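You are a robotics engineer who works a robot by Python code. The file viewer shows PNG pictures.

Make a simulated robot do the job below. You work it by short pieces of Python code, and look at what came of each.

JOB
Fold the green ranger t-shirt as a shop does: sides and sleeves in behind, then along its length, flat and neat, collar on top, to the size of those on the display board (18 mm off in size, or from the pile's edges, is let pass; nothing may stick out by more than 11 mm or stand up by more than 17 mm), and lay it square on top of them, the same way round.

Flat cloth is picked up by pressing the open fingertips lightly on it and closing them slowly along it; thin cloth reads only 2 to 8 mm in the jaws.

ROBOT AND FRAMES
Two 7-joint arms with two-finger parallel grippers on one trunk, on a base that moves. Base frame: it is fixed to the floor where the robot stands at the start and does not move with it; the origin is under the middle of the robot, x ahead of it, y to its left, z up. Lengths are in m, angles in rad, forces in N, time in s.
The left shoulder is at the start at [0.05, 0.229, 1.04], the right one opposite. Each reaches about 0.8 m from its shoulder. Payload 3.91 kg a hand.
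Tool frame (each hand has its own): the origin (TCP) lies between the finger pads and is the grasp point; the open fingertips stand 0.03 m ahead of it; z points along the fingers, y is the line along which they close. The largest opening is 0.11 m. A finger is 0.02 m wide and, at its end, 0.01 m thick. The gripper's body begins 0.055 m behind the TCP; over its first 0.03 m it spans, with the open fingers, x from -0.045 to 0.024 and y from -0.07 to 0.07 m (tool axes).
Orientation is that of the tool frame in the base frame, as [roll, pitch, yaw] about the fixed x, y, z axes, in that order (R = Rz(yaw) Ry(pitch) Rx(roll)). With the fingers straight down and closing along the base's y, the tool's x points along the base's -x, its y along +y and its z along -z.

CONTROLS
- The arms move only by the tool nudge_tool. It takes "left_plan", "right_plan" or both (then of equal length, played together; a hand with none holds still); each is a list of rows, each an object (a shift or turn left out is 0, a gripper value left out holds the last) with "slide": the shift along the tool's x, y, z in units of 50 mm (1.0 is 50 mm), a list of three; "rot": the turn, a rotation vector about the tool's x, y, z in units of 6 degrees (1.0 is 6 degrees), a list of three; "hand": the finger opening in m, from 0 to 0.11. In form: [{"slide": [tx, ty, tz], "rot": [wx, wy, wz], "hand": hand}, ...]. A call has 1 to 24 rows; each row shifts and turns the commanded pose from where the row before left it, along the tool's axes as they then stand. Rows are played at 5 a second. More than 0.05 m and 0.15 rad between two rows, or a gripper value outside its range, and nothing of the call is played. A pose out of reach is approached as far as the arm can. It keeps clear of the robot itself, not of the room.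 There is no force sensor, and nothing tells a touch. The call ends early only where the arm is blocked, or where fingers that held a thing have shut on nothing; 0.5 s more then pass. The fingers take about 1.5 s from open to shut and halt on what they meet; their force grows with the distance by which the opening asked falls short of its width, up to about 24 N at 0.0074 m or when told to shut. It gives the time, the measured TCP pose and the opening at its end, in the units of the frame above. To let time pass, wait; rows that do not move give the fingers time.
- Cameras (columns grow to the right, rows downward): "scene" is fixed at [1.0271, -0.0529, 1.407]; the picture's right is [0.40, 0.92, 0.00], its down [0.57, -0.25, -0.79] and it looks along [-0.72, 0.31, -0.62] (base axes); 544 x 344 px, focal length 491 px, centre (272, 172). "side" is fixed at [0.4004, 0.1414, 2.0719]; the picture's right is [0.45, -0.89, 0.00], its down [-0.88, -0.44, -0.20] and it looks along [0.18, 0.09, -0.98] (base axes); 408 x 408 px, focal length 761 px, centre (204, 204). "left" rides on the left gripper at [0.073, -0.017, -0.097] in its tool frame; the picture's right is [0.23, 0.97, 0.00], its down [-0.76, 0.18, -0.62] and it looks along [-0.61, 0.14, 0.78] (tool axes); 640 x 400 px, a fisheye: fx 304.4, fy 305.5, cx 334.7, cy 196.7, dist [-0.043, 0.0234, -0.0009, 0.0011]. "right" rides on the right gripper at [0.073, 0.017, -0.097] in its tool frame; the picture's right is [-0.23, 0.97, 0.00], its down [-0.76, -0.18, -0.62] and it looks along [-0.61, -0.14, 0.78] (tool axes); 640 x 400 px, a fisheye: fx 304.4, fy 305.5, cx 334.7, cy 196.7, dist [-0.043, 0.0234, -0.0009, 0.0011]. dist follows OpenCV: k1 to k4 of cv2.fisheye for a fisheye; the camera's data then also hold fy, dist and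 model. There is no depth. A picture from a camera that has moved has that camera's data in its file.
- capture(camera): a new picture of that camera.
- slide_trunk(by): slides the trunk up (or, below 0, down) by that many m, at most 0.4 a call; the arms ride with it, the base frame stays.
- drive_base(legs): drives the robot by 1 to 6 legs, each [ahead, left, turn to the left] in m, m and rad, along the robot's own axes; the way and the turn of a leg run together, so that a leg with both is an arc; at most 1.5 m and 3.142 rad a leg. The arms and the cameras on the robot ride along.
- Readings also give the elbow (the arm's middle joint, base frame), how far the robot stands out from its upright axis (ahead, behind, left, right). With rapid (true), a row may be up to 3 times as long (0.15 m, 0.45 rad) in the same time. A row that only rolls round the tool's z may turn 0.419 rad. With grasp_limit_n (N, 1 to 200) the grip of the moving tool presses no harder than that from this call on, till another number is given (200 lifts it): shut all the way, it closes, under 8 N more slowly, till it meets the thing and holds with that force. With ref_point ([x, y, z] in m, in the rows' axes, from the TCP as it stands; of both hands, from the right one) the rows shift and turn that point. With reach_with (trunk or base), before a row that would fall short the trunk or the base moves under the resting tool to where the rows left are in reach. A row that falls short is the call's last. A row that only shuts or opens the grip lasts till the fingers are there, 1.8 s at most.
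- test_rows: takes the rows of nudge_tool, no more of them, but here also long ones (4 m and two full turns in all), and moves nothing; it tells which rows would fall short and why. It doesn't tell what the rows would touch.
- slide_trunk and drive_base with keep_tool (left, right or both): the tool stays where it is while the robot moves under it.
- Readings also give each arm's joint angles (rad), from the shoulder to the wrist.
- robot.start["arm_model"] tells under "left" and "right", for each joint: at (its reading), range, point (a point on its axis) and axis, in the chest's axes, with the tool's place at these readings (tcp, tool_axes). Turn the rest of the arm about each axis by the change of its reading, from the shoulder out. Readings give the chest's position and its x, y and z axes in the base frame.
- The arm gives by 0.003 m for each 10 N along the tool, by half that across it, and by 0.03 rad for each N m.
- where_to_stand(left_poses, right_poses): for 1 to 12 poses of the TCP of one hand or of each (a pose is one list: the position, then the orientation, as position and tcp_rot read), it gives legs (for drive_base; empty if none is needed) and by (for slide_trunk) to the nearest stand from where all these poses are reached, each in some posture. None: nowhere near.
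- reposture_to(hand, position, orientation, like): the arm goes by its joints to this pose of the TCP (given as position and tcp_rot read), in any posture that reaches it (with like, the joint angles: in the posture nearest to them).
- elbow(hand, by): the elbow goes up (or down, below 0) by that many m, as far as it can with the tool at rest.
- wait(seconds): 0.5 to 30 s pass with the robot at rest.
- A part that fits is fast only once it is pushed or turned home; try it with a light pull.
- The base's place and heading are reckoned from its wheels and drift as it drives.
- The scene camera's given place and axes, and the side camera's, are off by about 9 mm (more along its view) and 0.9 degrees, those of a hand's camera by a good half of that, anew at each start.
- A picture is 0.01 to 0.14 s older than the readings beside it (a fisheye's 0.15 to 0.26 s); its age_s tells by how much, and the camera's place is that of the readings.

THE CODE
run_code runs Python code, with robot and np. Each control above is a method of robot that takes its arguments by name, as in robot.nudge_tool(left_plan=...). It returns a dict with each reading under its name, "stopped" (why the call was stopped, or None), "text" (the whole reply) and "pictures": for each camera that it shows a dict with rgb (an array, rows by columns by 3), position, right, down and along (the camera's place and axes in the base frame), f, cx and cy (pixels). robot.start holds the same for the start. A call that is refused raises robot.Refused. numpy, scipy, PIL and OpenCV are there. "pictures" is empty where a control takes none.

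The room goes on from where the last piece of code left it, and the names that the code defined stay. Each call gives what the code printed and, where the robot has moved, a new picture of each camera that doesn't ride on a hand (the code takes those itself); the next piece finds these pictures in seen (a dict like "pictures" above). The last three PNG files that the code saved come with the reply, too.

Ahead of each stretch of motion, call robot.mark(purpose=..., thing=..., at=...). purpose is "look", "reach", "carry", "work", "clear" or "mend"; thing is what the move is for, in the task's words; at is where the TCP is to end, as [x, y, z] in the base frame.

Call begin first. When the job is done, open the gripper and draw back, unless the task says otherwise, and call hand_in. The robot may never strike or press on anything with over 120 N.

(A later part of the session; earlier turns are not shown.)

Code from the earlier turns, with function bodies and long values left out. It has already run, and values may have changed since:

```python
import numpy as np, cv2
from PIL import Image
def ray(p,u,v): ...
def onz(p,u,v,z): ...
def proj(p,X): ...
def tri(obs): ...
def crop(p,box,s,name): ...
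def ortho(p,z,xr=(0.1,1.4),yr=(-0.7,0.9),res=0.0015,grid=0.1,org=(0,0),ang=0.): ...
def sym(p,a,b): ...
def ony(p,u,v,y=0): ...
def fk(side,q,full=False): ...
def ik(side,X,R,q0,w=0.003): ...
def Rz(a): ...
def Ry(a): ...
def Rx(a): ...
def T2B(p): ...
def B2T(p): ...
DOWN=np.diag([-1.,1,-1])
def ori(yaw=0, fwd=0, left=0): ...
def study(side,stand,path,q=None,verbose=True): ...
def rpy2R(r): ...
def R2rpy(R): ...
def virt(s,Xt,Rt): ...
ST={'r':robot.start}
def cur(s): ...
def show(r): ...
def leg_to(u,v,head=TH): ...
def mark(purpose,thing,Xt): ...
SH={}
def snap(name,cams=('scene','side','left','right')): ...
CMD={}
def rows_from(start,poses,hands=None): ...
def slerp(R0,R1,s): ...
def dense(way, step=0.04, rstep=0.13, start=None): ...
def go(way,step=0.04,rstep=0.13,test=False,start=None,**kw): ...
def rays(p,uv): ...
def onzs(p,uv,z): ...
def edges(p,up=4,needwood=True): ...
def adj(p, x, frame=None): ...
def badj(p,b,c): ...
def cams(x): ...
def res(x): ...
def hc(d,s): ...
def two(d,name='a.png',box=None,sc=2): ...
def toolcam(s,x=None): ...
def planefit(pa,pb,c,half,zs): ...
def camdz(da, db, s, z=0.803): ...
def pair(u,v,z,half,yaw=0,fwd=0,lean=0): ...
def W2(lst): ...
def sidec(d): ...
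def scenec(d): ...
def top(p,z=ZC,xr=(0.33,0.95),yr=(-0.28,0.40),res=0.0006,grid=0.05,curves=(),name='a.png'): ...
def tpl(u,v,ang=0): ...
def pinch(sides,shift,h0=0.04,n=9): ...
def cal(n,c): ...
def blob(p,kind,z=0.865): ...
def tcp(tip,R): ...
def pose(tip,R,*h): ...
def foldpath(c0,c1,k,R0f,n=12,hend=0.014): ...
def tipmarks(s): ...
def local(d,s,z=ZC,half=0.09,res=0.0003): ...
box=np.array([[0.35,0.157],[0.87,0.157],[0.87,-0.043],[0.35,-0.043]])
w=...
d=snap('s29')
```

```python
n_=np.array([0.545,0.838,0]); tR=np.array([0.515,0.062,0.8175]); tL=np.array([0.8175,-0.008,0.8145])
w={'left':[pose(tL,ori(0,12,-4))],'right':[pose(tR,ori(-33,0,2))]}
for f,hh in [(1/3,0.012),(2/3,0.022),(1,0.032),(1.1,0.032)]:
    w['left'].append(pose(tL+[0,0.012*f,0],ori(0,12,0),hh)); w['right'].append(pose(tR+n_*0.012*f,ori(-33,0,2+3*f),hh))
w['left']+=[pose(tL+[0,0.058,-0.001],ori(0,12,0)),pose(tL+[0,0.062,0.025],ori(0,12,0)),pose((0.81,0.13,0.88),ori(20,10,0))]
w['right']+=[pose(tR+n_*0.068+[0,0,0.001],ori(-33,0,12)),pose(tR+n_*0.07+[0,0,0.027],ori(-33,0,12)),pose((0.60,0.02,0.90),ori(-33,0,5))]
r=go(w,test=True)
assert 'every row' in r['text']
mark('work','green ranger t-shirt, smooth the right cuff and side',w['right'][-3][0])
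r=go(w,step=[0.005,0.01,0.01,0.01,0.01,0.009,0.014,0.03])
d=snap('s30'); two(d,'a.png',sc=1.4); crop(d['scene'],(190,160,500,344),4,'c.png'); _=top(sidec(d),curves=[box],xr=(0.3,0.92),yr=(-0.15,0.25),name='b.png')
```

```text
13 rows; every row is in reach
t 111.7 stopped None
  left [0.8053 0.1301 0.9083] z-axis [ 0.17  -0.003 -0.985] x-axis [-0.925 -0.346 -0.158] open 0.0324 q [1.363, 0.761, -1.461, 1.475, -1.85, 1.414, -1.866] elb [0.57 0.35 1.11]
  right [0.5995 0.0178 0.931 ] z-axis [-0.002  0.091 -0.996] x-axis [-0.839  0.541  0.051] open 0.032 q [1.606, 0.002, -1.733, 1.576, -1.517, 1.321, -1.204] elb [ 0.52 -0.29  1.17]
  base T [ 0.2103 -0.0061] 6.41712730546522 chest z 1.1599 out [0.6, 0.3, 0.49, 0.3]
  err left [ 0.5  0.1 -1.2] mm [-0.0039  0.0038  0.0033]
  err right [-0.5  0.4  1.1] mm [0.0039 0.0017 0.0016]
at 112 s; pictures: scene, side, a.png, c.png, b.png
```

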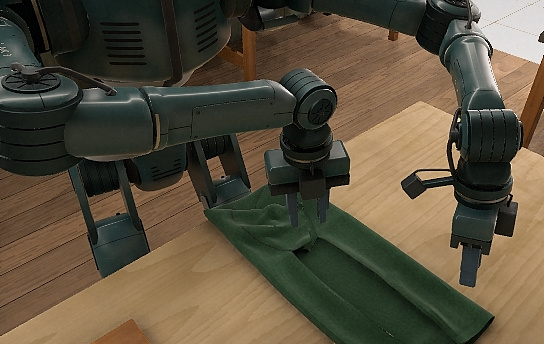

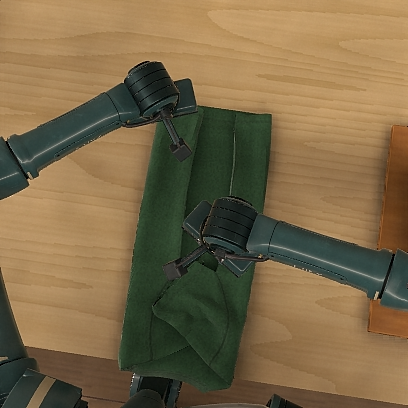

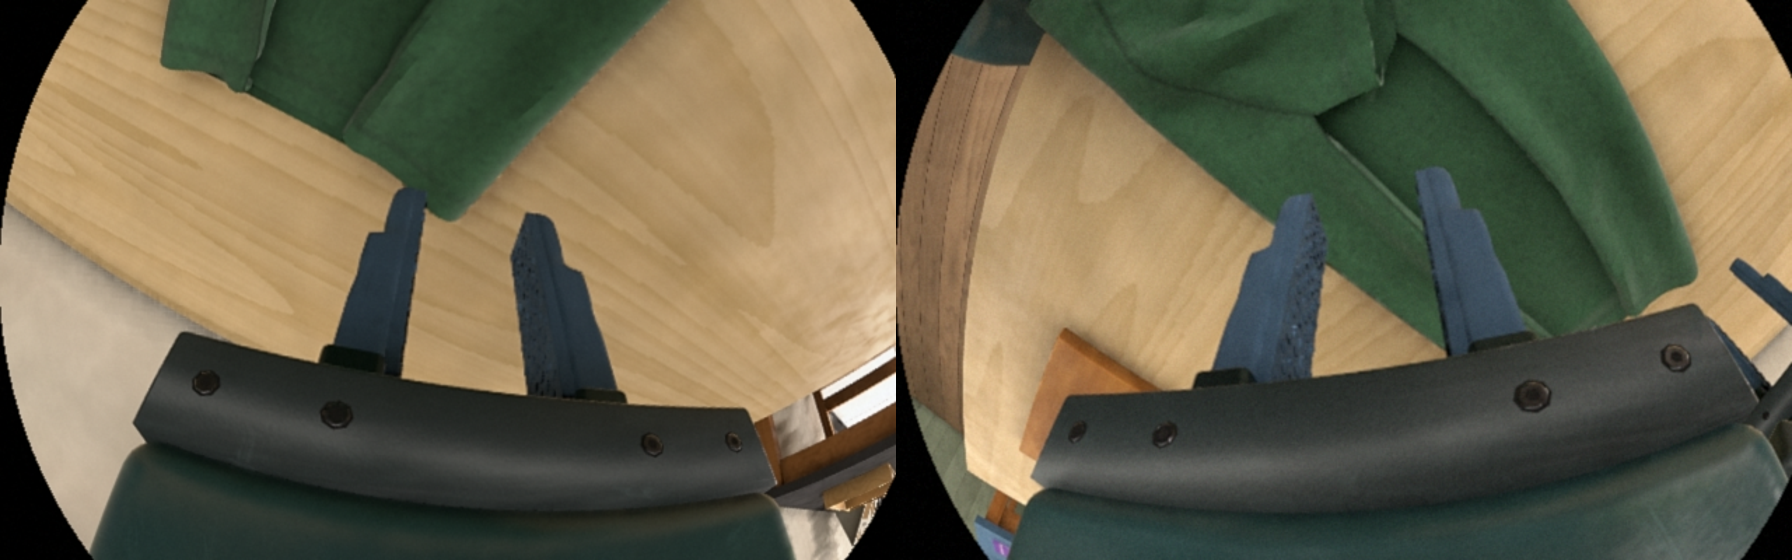

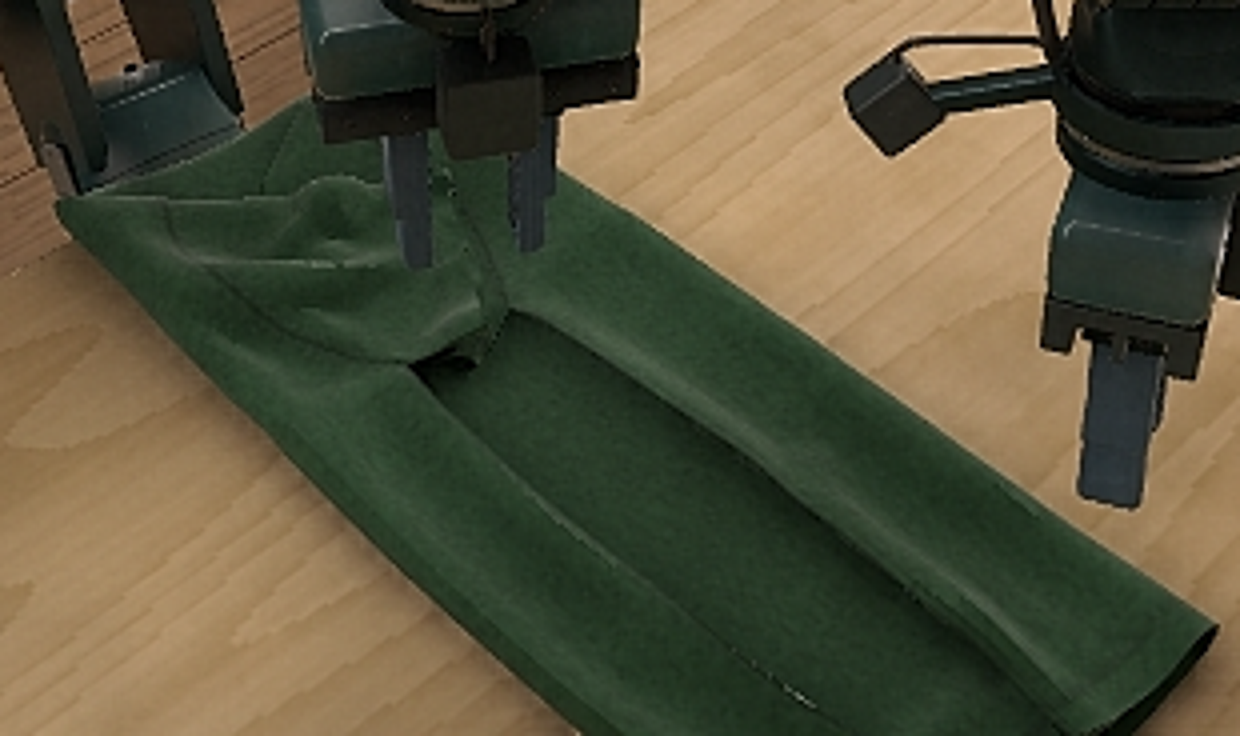

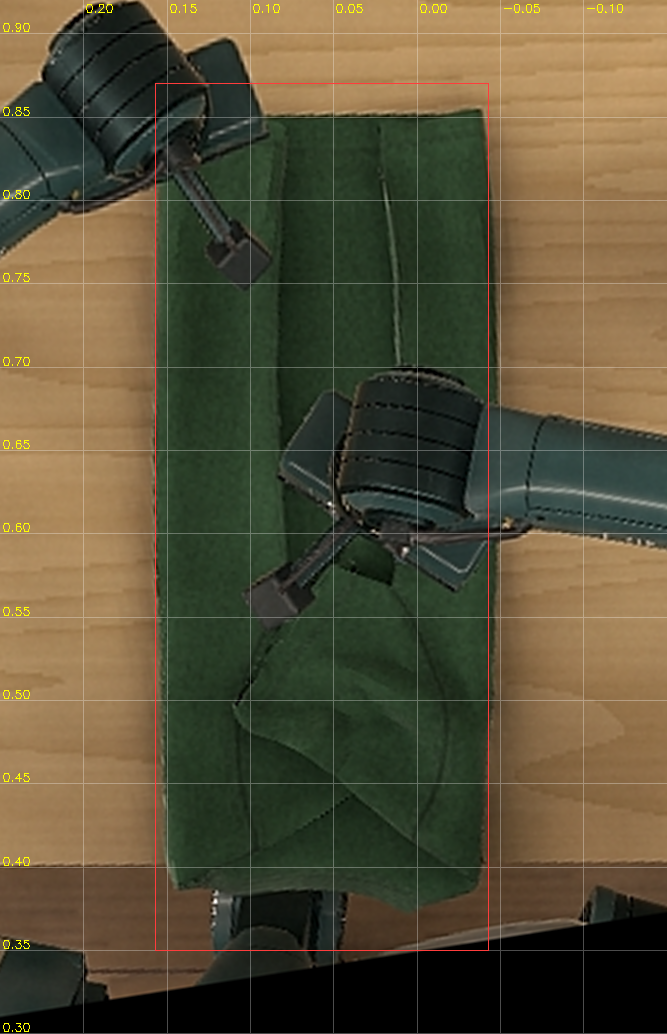

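```python
d=SH['s30']; crop(d['scene'],(195,180,335,270),9,'a.png'); crop(d['right'],(80,0,420,130),4,'b.png')
im=d['side']['rgb'][250:395,115:255].astype(float); im=np.clip((im-15)*2.6,0,255).astype(np.uint8)
Image.fromarray(cv2.resize(cv2.GaussianBlur(im,(0,0),0.6),None,fx=7,fy=7,interpolation=cv2.INTER_CUBIC)).save('c.png')
```

```text
at 112 s; pictures: a.png, b.png, c.png
```

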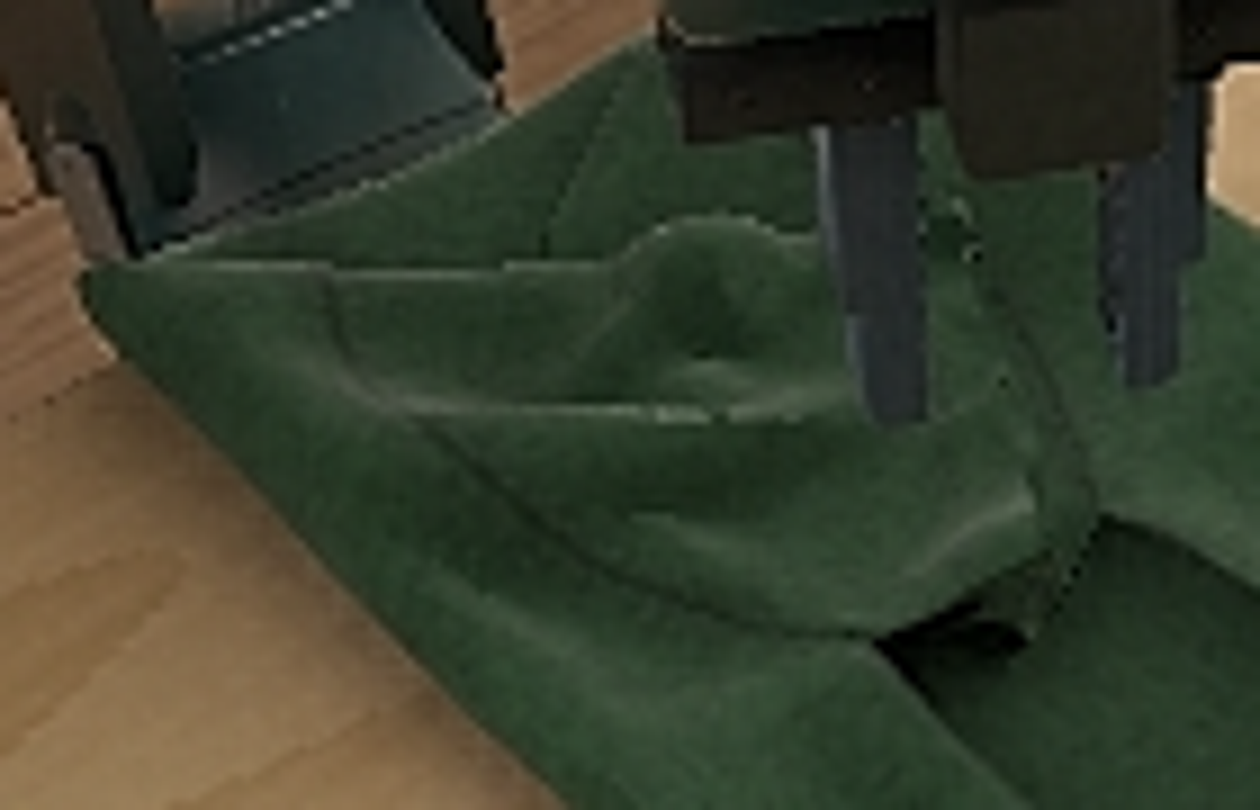

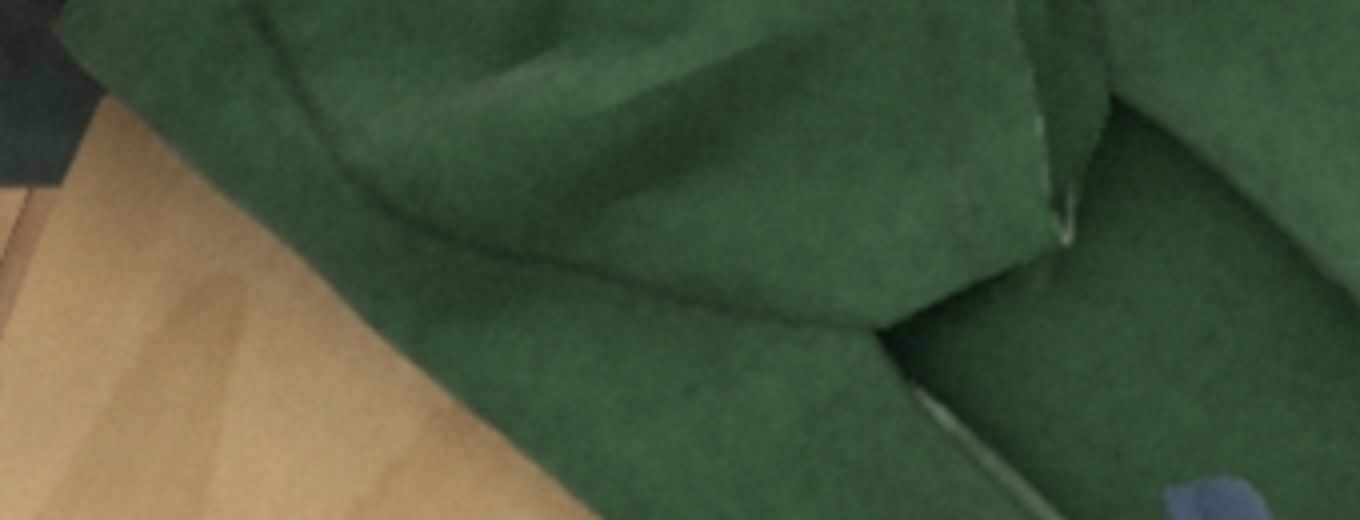

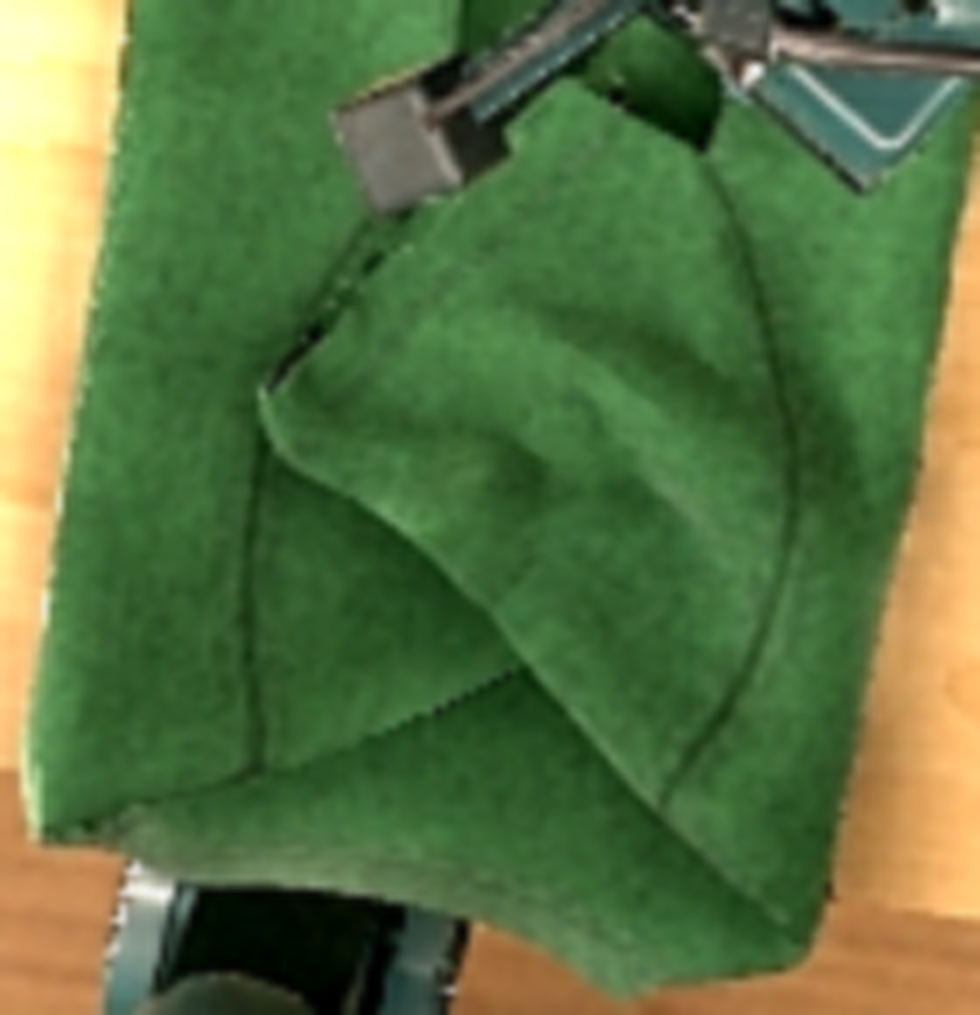

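```python
Rr=ori(-33)
w={'right':[pose((0.545,0.0,0.84),Rr),pose((0.533,0.006,0.8175),Rr),pose((0.455,0.058,0.816),Rr),pose((0.452,0.06,0.845),Rr),pose((0.56,-0.04,0.90),ori(-45,0,10))]}
r=go(w,test=True)
assert 'every row' in r['text']
mark('work','green ranger t-shirt, smooth the right sleeve',w['right'][2][0])
r=go(w,step=[0.03,0.01,0.012,0.015,0.04])
d=snap('s31'); crop(d['scene'],(195,160,355,280),7,'a.png'); _=top(sidec(d),curves=[box],xr=(0.3,0.92),yr=(-0.15,0.25),name='b.png'); crop(d['right'],(0,0,640,260),2,'c.png')
```

```text
13 rows; every row is in reach
t 116.3 stopped None
  left [0.8052 0.1301 0.9082] z-axis [ 0.17  -0.004 -0.985] x-axis [-0.926 -0.344 -0.158] open 0.0324 q [1.365, 0.761, -1.461, 1.475, -1.85, 1.415, -1.868] elb [0.57 0.35 1.11]
  right [ 0.5602 -0.0457  0.9291] z-axis [ 0.001  0.172 -0.985] x-axis [-0.71   0.694  0.121] open 0.032 q [1.595, 0.279, -1.735, 1.904, -1.574, 1.244, -0.941] elb [ 0.5  -0.37  1.16]
  base T [ 0.2103 -0.0061] 6.41712730546522 chest z 1.1595 out [0.6, 0.3, 0.49, 0.35]
  err right [ 0.2 -0.5 -0.4] mm [-0.0018 -0.0012  0.0033]
at 116 s; pictures: scene, side, a.png, b.png, c.png
```

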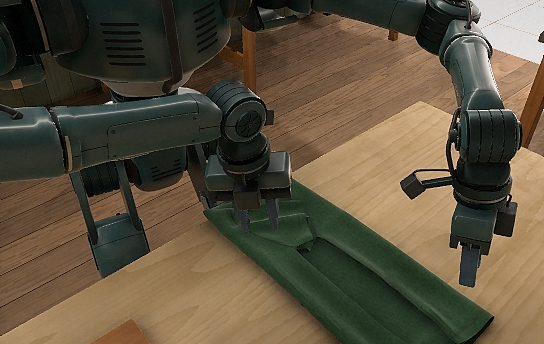

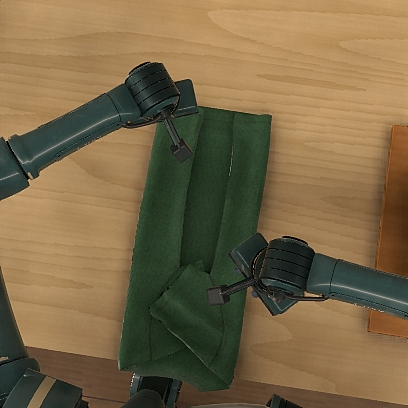

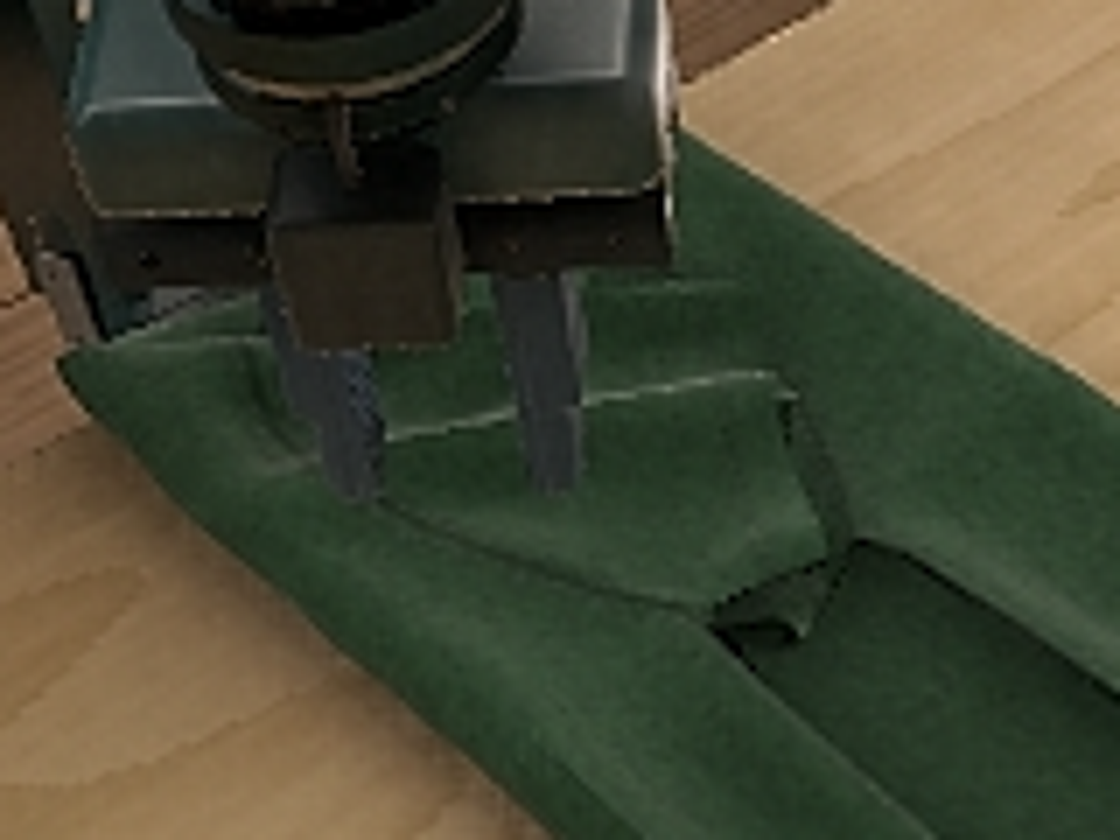

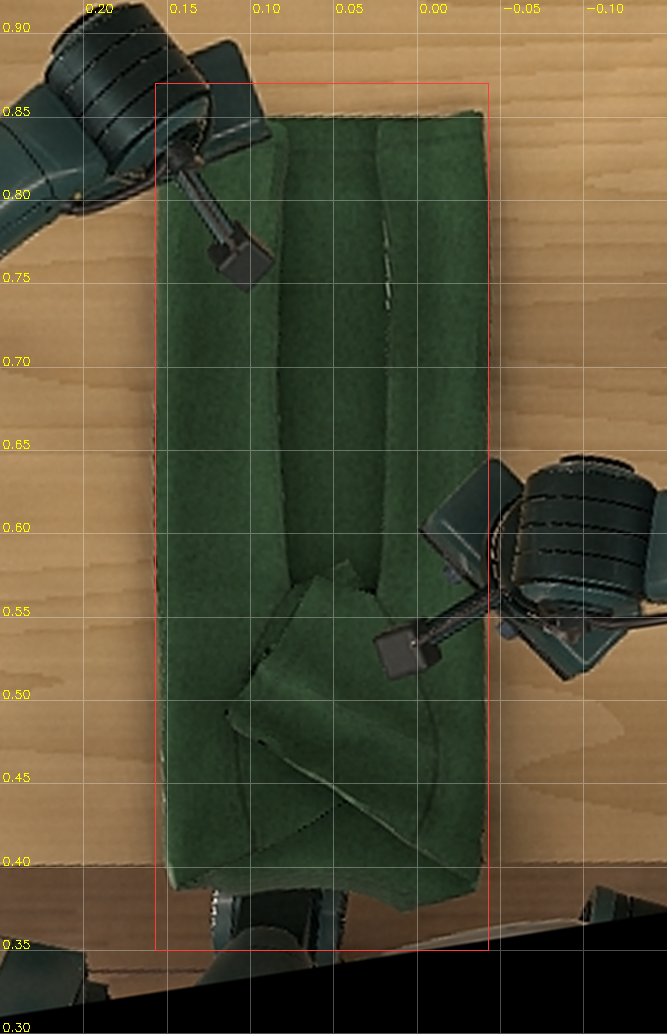

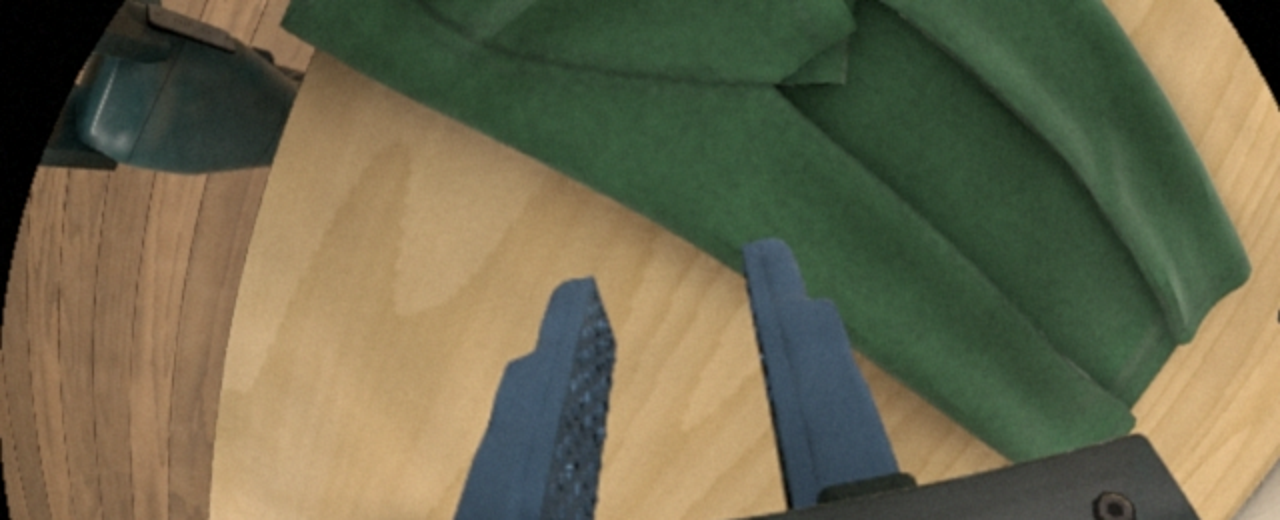

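```python
def pairt(u,v,z,half,fwd=0,lean=22,yaw=0,h=None):
    # pose by fingertip point; fingers pitch forward by fwd and toe in by lean
    Y=Rz(np.radians(yaw)); out=[]
    for sg in(1,-1):
        R=Y@Ry(-np.radians(fwd))@Rx(-sg*np.radians(lean))@Rz(sg*np.pi/2)@DOWN
        tip=np.array([u,v,z])+Y@[0,sg*half,0]; out.append(pose(tip,R) if h is None else pose(tip,R,h))
    return tuple(out)
mark('reach','green ranger t-shirt, hem',(0.84,-0.02,0.86))
r=robot.drive_base(legs=[leg_to(0.245,0.057)],keep_tool='both'); show(r)
w=W2([pairt(0.80,0.052,0.86,0.075,2,18,h=0.04),pairt(0.838,0.052,0.84,0.063,-3,22,h=0.04)])
wt=W2([pairt(0.80,0.052,0.86,0.075,2,18),pairt(0.838,0.052,0.84,0.063,-3,22),pairt(0.84,0.052,0.81,0.063,-3,22),pairt(0.80,0.052,0.89,0.063,0,22),pairt(0.72,0.052,0.95,0.063,0,22),pairt(0.62,0.052,0.97,0.063,5,22)])
r=go(wt,test=True)
assert 'every row' in r['text']
r=go(w,step=[0.04,0.02])
d=snap('s32'); two(d,'a.png',sc=1.4)
Image.fromarray(np.hstack([local(d,'left',z=0.809),local(d,'right',z=0.809)])).save('b.png')
```

```text
t 118.7 stopped None
  left [0.8051 0.1289 0.9082] z-axis [ 0.172 -0.001 -0.985] x-axis [-0.926 -0.342 -0.161] open 0.0324 q [1.388, 0.335, -1.492, 1.319, -1.887, 1.447, -1.801] elb [0.59 0.37 1.11]
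  right [ 0.56   -0.0462  0.9286] z-axis [ 0.006  0.175 -0.985] x-axis [-0.71   0.694  0.119] open 0.032 q [1.634, 0.763, -1.81, 2.306, -1.67, 1.22, -0.812] elb [ 0.53 -0.37  1.17]
  base T [0.2424 0.0551] 18.105466326134014 chest z 1.1599 out [0.6, 0.3, 0.38, 0.5]
22 rows; every row is in reach
t 121.9 stopped None
  left [0.8384 0.1264 0.8676] z-axis [-0.052 -0.377 -0.925] x-axis [ 0.019 -0.926  0.376] open 0.0403 q [1.227, 0.239, -1.246, 0.836, -1.614, 1.367, -1.054] elb [0.58 0.34 1.07]
  right [ 0.8388 -0.0227  0.867 ] z-axis [-0.051  0.373 -0.926] x-axis [0.021 0.928 0.373] open 0.04 q [1.374, 0.274, -1.613, 0.843, -1.281, 1.223, -1.08] elb [ 0.59 -0.24  1.1 ]
  base T [0.2424 0.0552] 18.105466326134014 chest z 1.1639 out [0.66, 0.3, 0.35, 0.36]
  err left [-1.   0.1 -0.2] mm [-0.0026  0.0028 -0.0014]
  err right [-0.6 -0.5 -0.8] mm [-0.0014  0.0029 -0.0004]
at 122 s; pictures: scene, side, a.png, b.png
```

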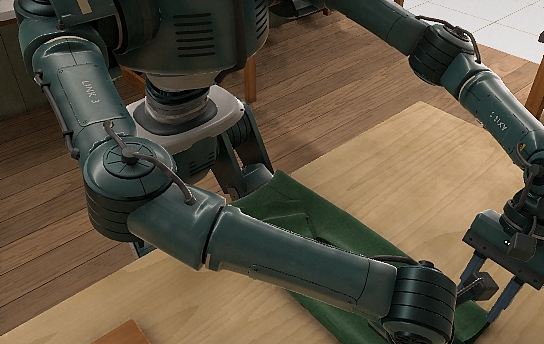

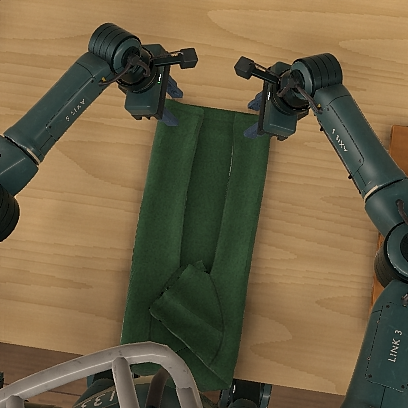

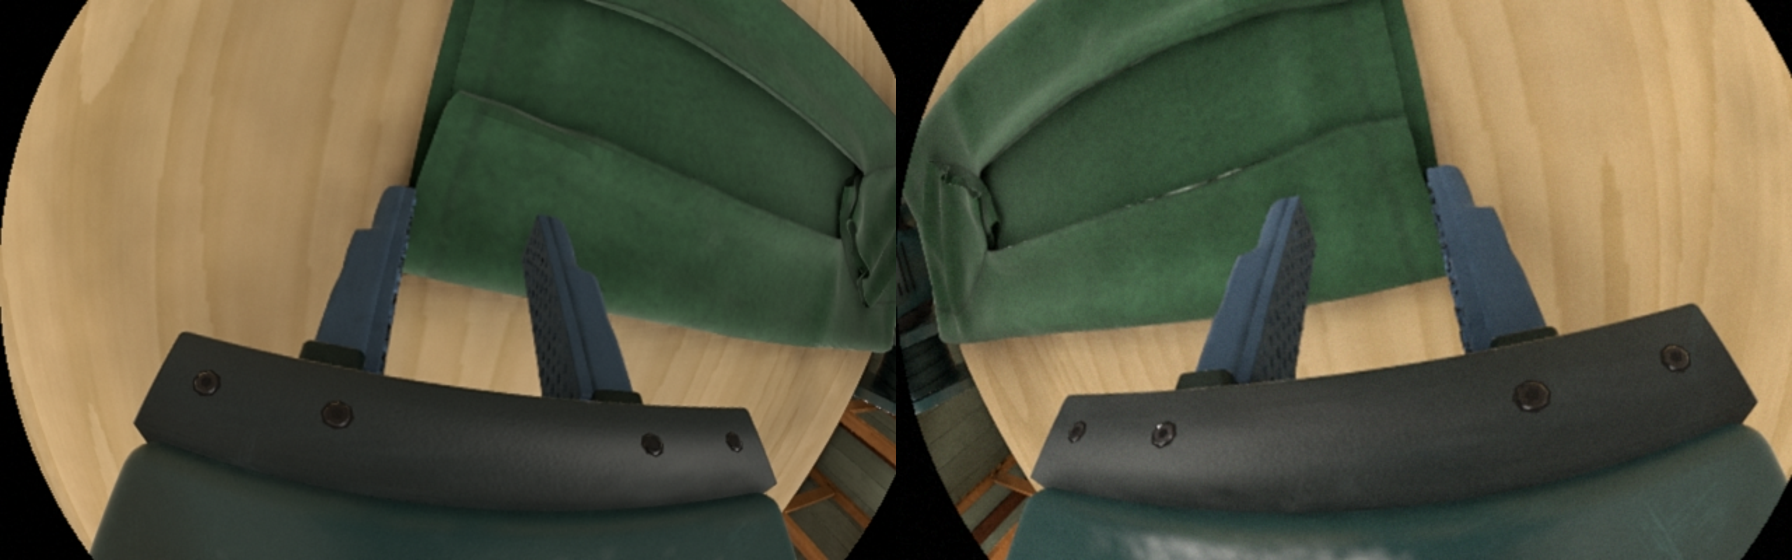

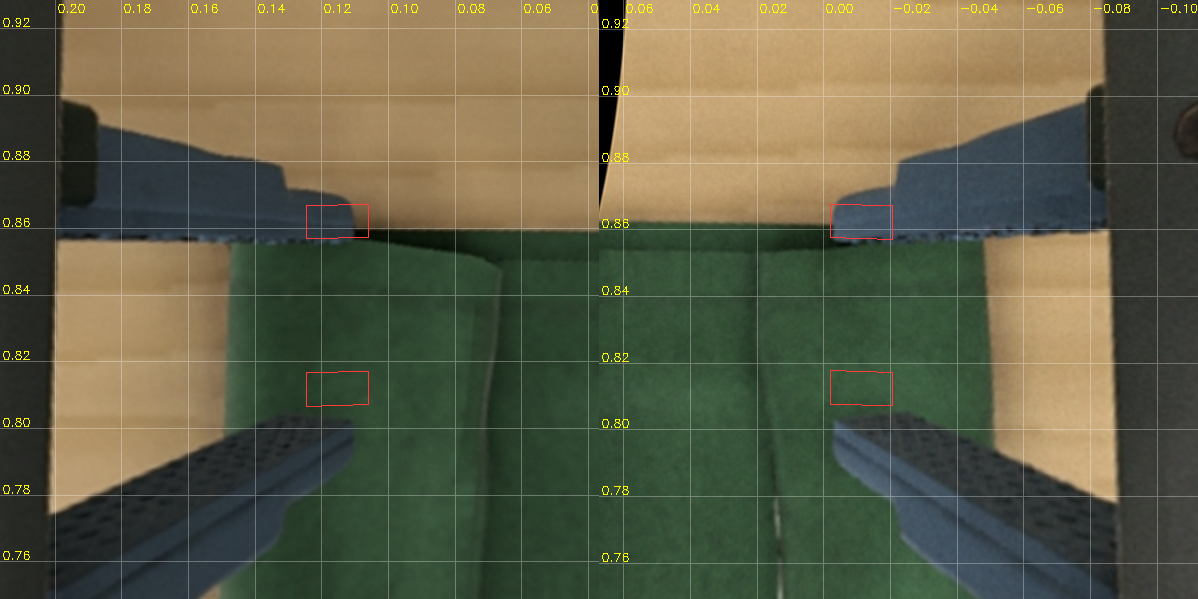

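```python
w=W2([pairt(0.8445,0.049,0.822,0.064,-3,22),pairt(0.8445,0.049,0.8065,0.064,-3,22)])
r=go(w,step=[0.011,0.005])
d=snap('s33'); two(d,'a.png',box=(170,20,490,300),sc=2.5)
ez={s:cur(s)[0][2]-CMD[s][0][2] for s in CMD}; print(ez)
```

```text
t 123.4 stopped None
  left [0.8472 0.1248 0.8378] z-axis [-0.05  -0.378 -0.925] x-axis [ 0.019 -0.926  0.377] open 0.0403 q [1.204, 0.161, -1.25, 0.667, -1.614, 1.321, -1.159] elb [0.59 0.32 1.06]
  right [ 0.8463 -0.0261  0.8365] z-axis [-0.049  0.375 -0.926] x-axis [0.021 0.927 0.375] open 0.04 q [1.318, 0.211, -1.606, 0.695, -1.278, 1.208, -1.178] elb [ 0.59 -0.22  1.09]
  base T [0.2424 0.0552] 18.105466326134014 chest z 1.164 out [0.66, 0.3, 0.33, 0.34]
  err left [1.2 0.5 3.5] mm [-0.0036  0.001  -0.0007]
  err right [0.3 0.1 2.2] mm [ 0.0006  0.001  -0.0011]
{'right': np.float64(0.0022226045604605282), 'left': np.float64(0.003522604560460496)}
at 123 s; pictures: scene, side, a.png
```

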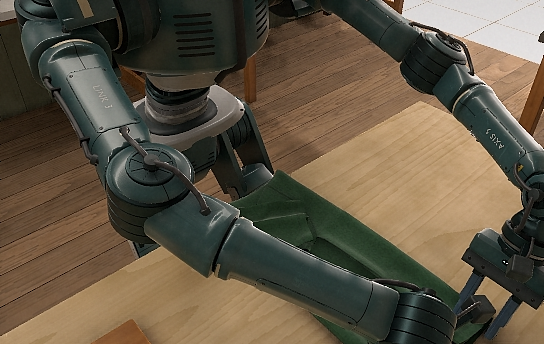

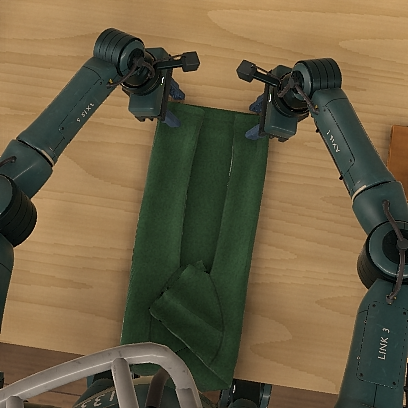

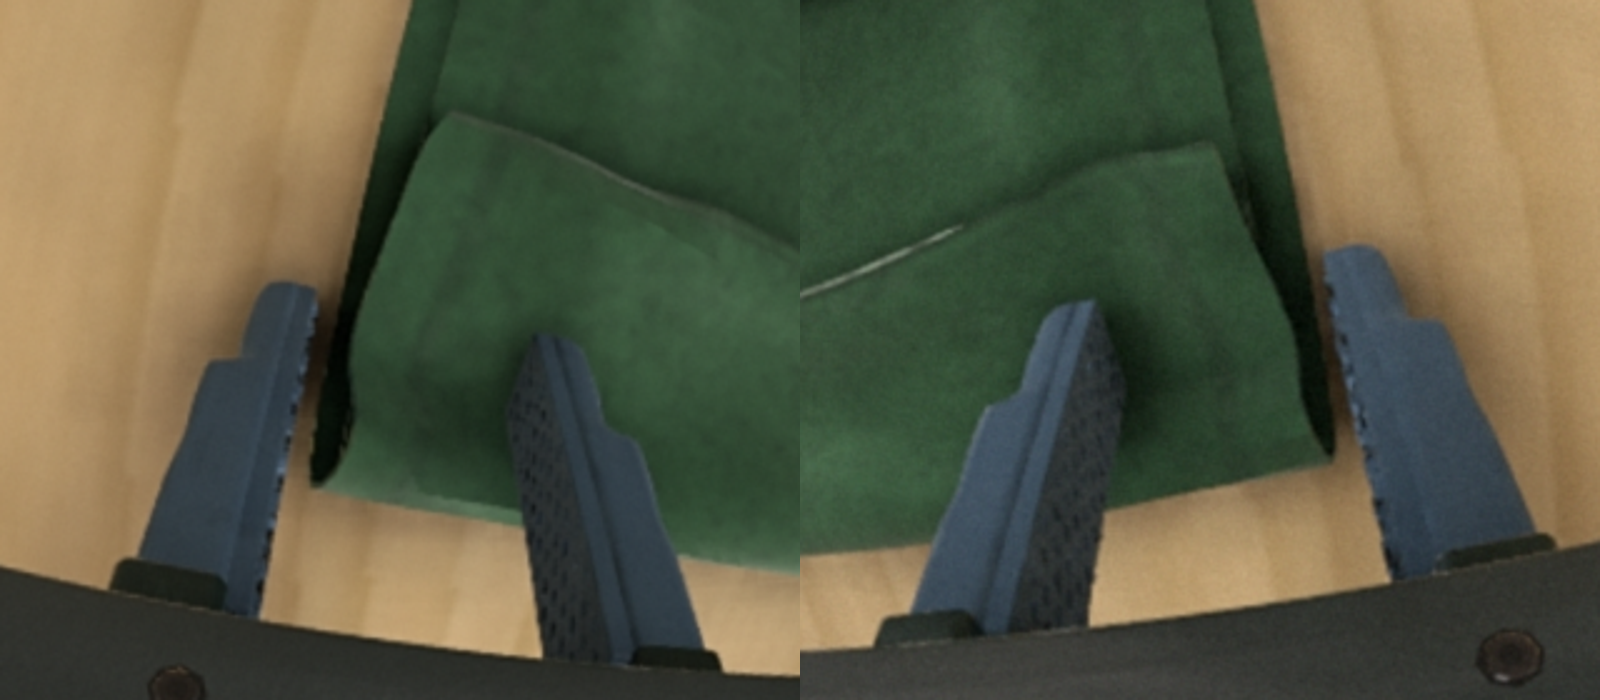

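```python
mark('work','green ranger t-shirt, fold along its length',(0.83,-0.026,0.836))
r=pinch(['left','right'],{'left':(-0.017,0,0),'right':(-0.017,0,-0.0005)},h0=0.04,n=10)
d=snap('s34'); two(d,'a.png',box=(170,20,490,300),sc=2.5); _=top(sidec(d),curves=[box],xr=(0.3,0.92),yr=(-0.15,0.25),name='b.png')
```

```text
t 126.0 stopped None
  left [0.8308 0.1235 0.8384] z-axis [-0.045 -0.378 -0.925] x-axis [ 0.019 -0.926  0.377] open 0.004 q [1.176, 0.241, -1.262, 0.846, -1.632, 1.309, -1.058] elb [0.58 0.34 1.05]
  right [ 0.8299 -0.0252  0.8376] z-axis [-0.042  0.378 -0.925] x-axis [0.017 0.926 0.377] open 0.004 q [1.321, 0.293, -1.621, 0.869, -1.302, 1.162, -1.087] elb [ 0.59 -0.24  1.09]
  base T [0.2424 0.0552] 18.105466326134014 chest z 1.1638 out [0.65, 0.3, 0.35, 0.36]
at 126 s; pictures: scene, side, a.png, b.png
```

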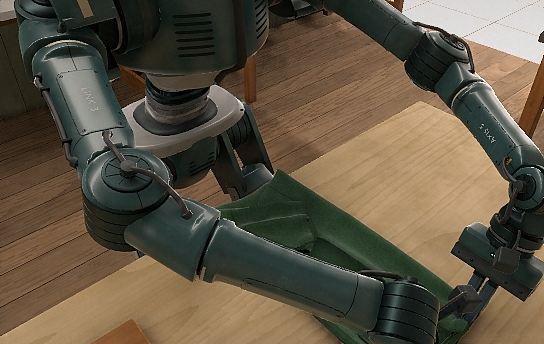

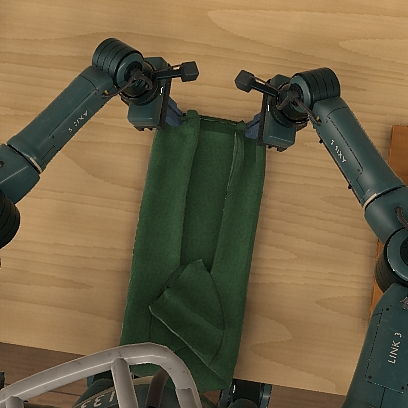

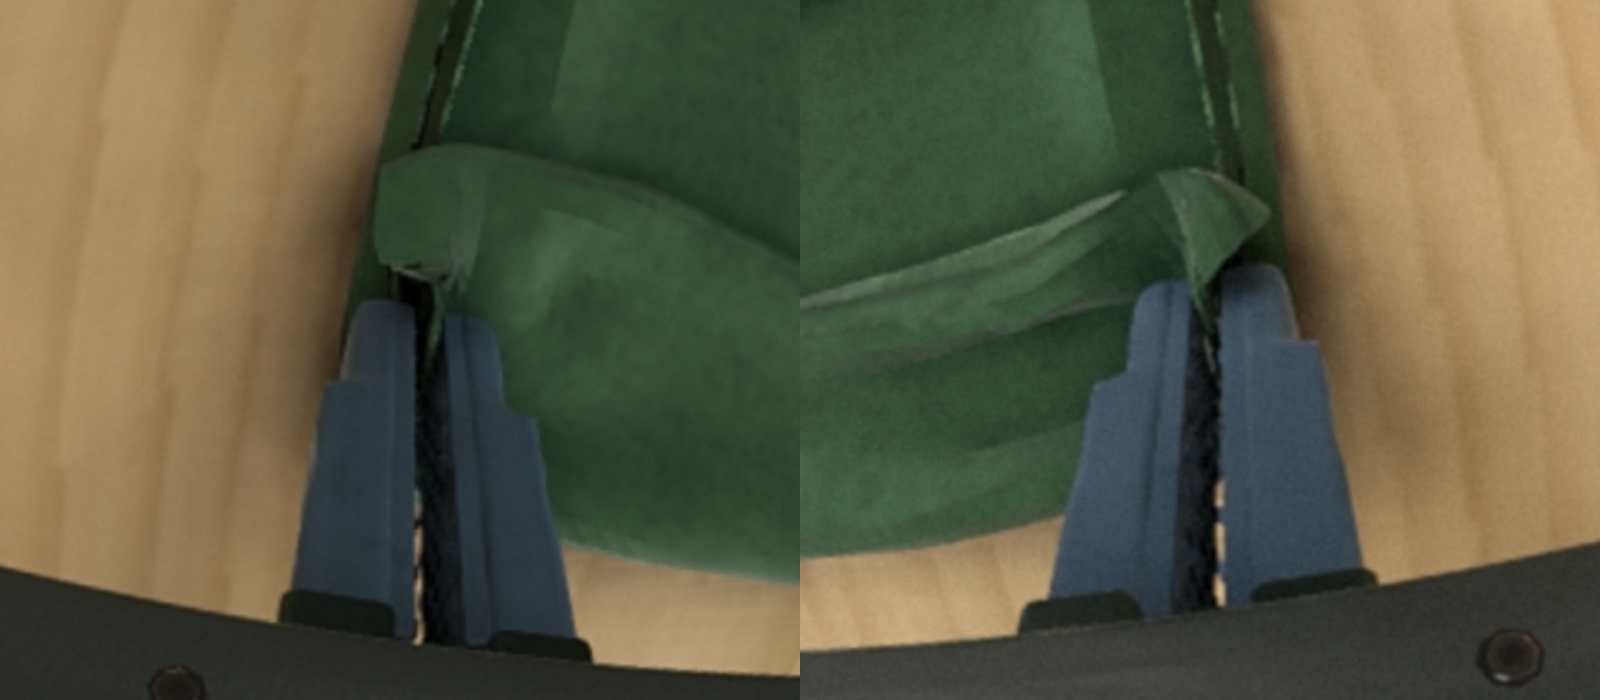

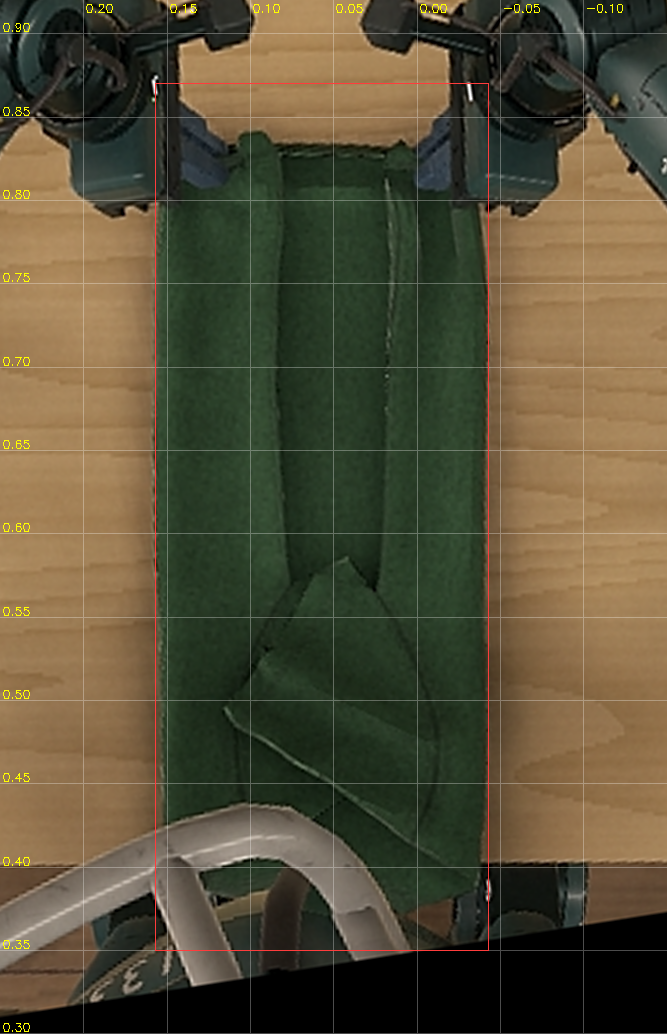

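```python
qR=np.array(ST['r']['right_joint angles'])
for ub in (0.0,0.05,0.10):
    print('base',ub)
    seq=[pairt(0.58,0.049,0.97,0.064,0,22),pairt(0.42,0.049,0.83,0.064,0,22),pairt(0.35,0.049,0.83,0.064,0,22),pairt(0.33,0.049,0.83,0.08,45,22),pairt(0.34,0.049,0.79,0.08,80,22),pairt(0.41,0.049,0.81,0.08,80,22),pairt(0.44,0.049,0.95,0.08,45,22),pairt(0.42,0.049,1.16,0.08,20,22)]
    study('right',np.array([ub,0.055,1.16]),[(b[0],b[1]) for a,b in seq],q=qR)
```

```text
base 0.0
right [ 0.58   -0.0262  0.9978] err 0.0000 [ 1.59  0.41 -1.57  1.14 -1.26  1.34 -0.88] elbow [ 0.34 -0.28  1.17]
right [ 0.42   -0.0262  0.8578] err 0.0000 [ 1.39  0.7  -1.75  1.85 -1.63  0.98 -0.45] elbow [ 0.29 -0.36  1.11]
right [ 0.35   -0.0262  0.8578] err 0.0000 [ 1.37  0.79 -1.79  2.12 -1.8   0.96 -0.22] elbow [ 0.28 -0.38  1.11]
right [ 0.3103 -0.0422  0.8497] err 0.0152 [-0.63 -0.34 -0.07  2.45 -2.8   1.17 -2.04] elbow [-0.11 -0.07  0.91]
right [ 0.3126 -0.0422  0.7948] err 0.0001 [-0.66  0.23 -0.37  2.05 -2.44 -0.07 -2.25] elbow [-0.12 -0.24  0.91]
right [ 0.3826 -0.0422  0.8148] err 0.0000 [-0.49  0.09 -0.27  2.02 -2.46  0.16 -2.24] elbow [-0.08 -0.2   0.88]
right [ 0.4203 -0.0422  0.9697] err 0.0000 [ 0.44  0.58 -0.63  2.39 -2.66  1.46 -0.71] elbow [ 0.18 -0.33  0.93]
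right [ 0.4105 -0.0422  1.1861] err 0.0000 [ 1.41  0.51 -0.65  2.01 -1.64  1.95 -0.29] elbow [ 0.33 -0.32  1.13]
base 0.05
right [ 0.58   -0.0262  0.9978] err 0.0000 [ 1.61  0.54 -1.58  1.43 -1.29  1.29 -0.72] elbow [ 0.38 -0.32  1.17]
right [ 0.42   -0.0262  0.8578] err 0.0000 [ 1.37  0.77 -1.78  2.04 -1.75  0.96 -0.29] elbow [ 0.33 -0.37  1.11]
right [ 0.35   -0.0262  0.8578] err 0.0000 [ 1.33  0.82 -1.82  2.28 -1.95  0.98 -0.06] elbow [ 0.32 -0.39  1.1 ]
right [ 0.3103 -0.0422  0.8497] err 0.0285 [-0.86 -0.34 -0.16  2.45 -2.8   0.92 -2.13] elbow [-0.11 -0.07  0.96]
right [ 0.3126 -0.0422  0.7948] err 0.0000 [-0.8   0.29 -0.41  2.08 -2.52 -0.2  -2.2 ] elbow [-0.1  -0.26  0.94]
right [ 0.3826 -0.0422  0.8148] err 0.0000 [-0.64  0.16 -0.32  2.1  -2.51  0.05 -2.2 ] elbow [-0.07 -0.22  0.9 ]
right [ 0.4203 -0.0422  0.9697] err 0.0259 [ 0.27  0.37 -0.49  2.45 -2.74  1.64 -0.91] elbow [ 0.2  -0.28  0.88]
right [ 0.4105 -0.0422  1.1861] err 0.0000 [ 1.44  0.55 -0.65  2.17 -1.52  1.95 -0.12] elbow [ 0.37 -0.33  1.14]
base 0.1
right [ 0.58   -0.0262  0.9978] err 0.0000 [ 1.62  0.65 -1.59  1.68 -1.33  1.25 -0.57] elbow [ 0.41 -0.34  1.17]
right [ 0.42   -0.0262  0.8578] err 0.0000 [ 1.35  0.81 -1.81  2.22 -1.89  0.97 -0.12] elbow [ 0.37 -0.39  1.11]
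right [ 0.35   -0.0262  0.8578] err 0.0000 [ 1.28  0.84 -1.85  2.44 -2.12  1.03  0.11] elbow [ 0.36 -0.39  1.09]
right [ 0.3103 -0.0422  0.8497] err 0.0390 [-1.09 -0.11 -0.27  2.45 -2.8   0.56 -2.03] elbow [-0.11 -0.13  1.  ]
right [ 0.3126 -0.0422  0.7948] err 0.0000 [-0.95  0.29 -0.41  2.09 -2.8  -0.32 -1.99] elbow [-0.08 -0.25  0.97]
right [ 0.3826 -0.0422  0.8148] err 0.0000 [-0.79  0.22 -0.35  2.15 -2.77 -0.07 -1.98] elbow [-0.05 -0.23  0.93]
right [ 0.4203 -0.0422  0.9697] err 0.0664 [ 0.23  0.18 -0.45  2.45 -2.8   1.84 -1.03] elbow [ 0.24 -0.22  0.87]
right [ 0.4105 -0.0422  1.1861] err 0.0000 [ 1.49  0.56 -0.62  2.31 -1.4   1.95  0.06] elbow [ 0.42 -0.33  1.15]
at 126 s; pictures: none, as the robot has not moved
```

```python
def arcpt(ph): return 0.6255+0.2035*np.cos(ph), 0.810+0.168*np.sin(ph)+0.022*(1-np.cos(ph))/2
phs=np.radians(np.linspace(0,107,17)[1:])
w=W2([pairt(arcpt(p)[0],0.049,arcpt(p)[1],0.0635,-3+3*p/phs[-1],22) for p in phs])
r=go(w,test=True)
assert 'every row' in r['text']
r=go(w,step=0.045)
d=snap('s35'); two(d,'a.png',sc=1.4)
```

```text
16 rows; every row is in reach
t 129.7 stopped None
  left [0.5655 0.1242 1.0086] z-axis [-0.003 -0.371 -0.929] x-axis [ 0.002 -0.929  0.371] open 0.0036 q [1.257, 0.735, -1.152, 2.297, -1.587, 1.496, -0.059] elb [0.53 0.48 1.1 ]
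  right [ 0.5665 -0.0261  1.0107] z-axis [-0.007  0.368 -0.93 ] x-axis [0.008 0.93  0.368] open 0.0036 q [1.691, 0.846, -1.604, 2.304, -1.421, 1.185, -0.12] elb [ 0.51 -0.39  1.19]
  base T [0.2424 0.0552] 18.105466326134014 chest z 1.1632 out [0.38, 0.3, 0.49, 0.51]
  err left [-0.5  0.4 -4.1] mm [0.004  0.0033 0.0006]
  err right [ 0.5 -0.4 -2. ] mm [-0.0069  0.0099 -0.0048]
at 130 s; pictures: scene, side, a.png
```

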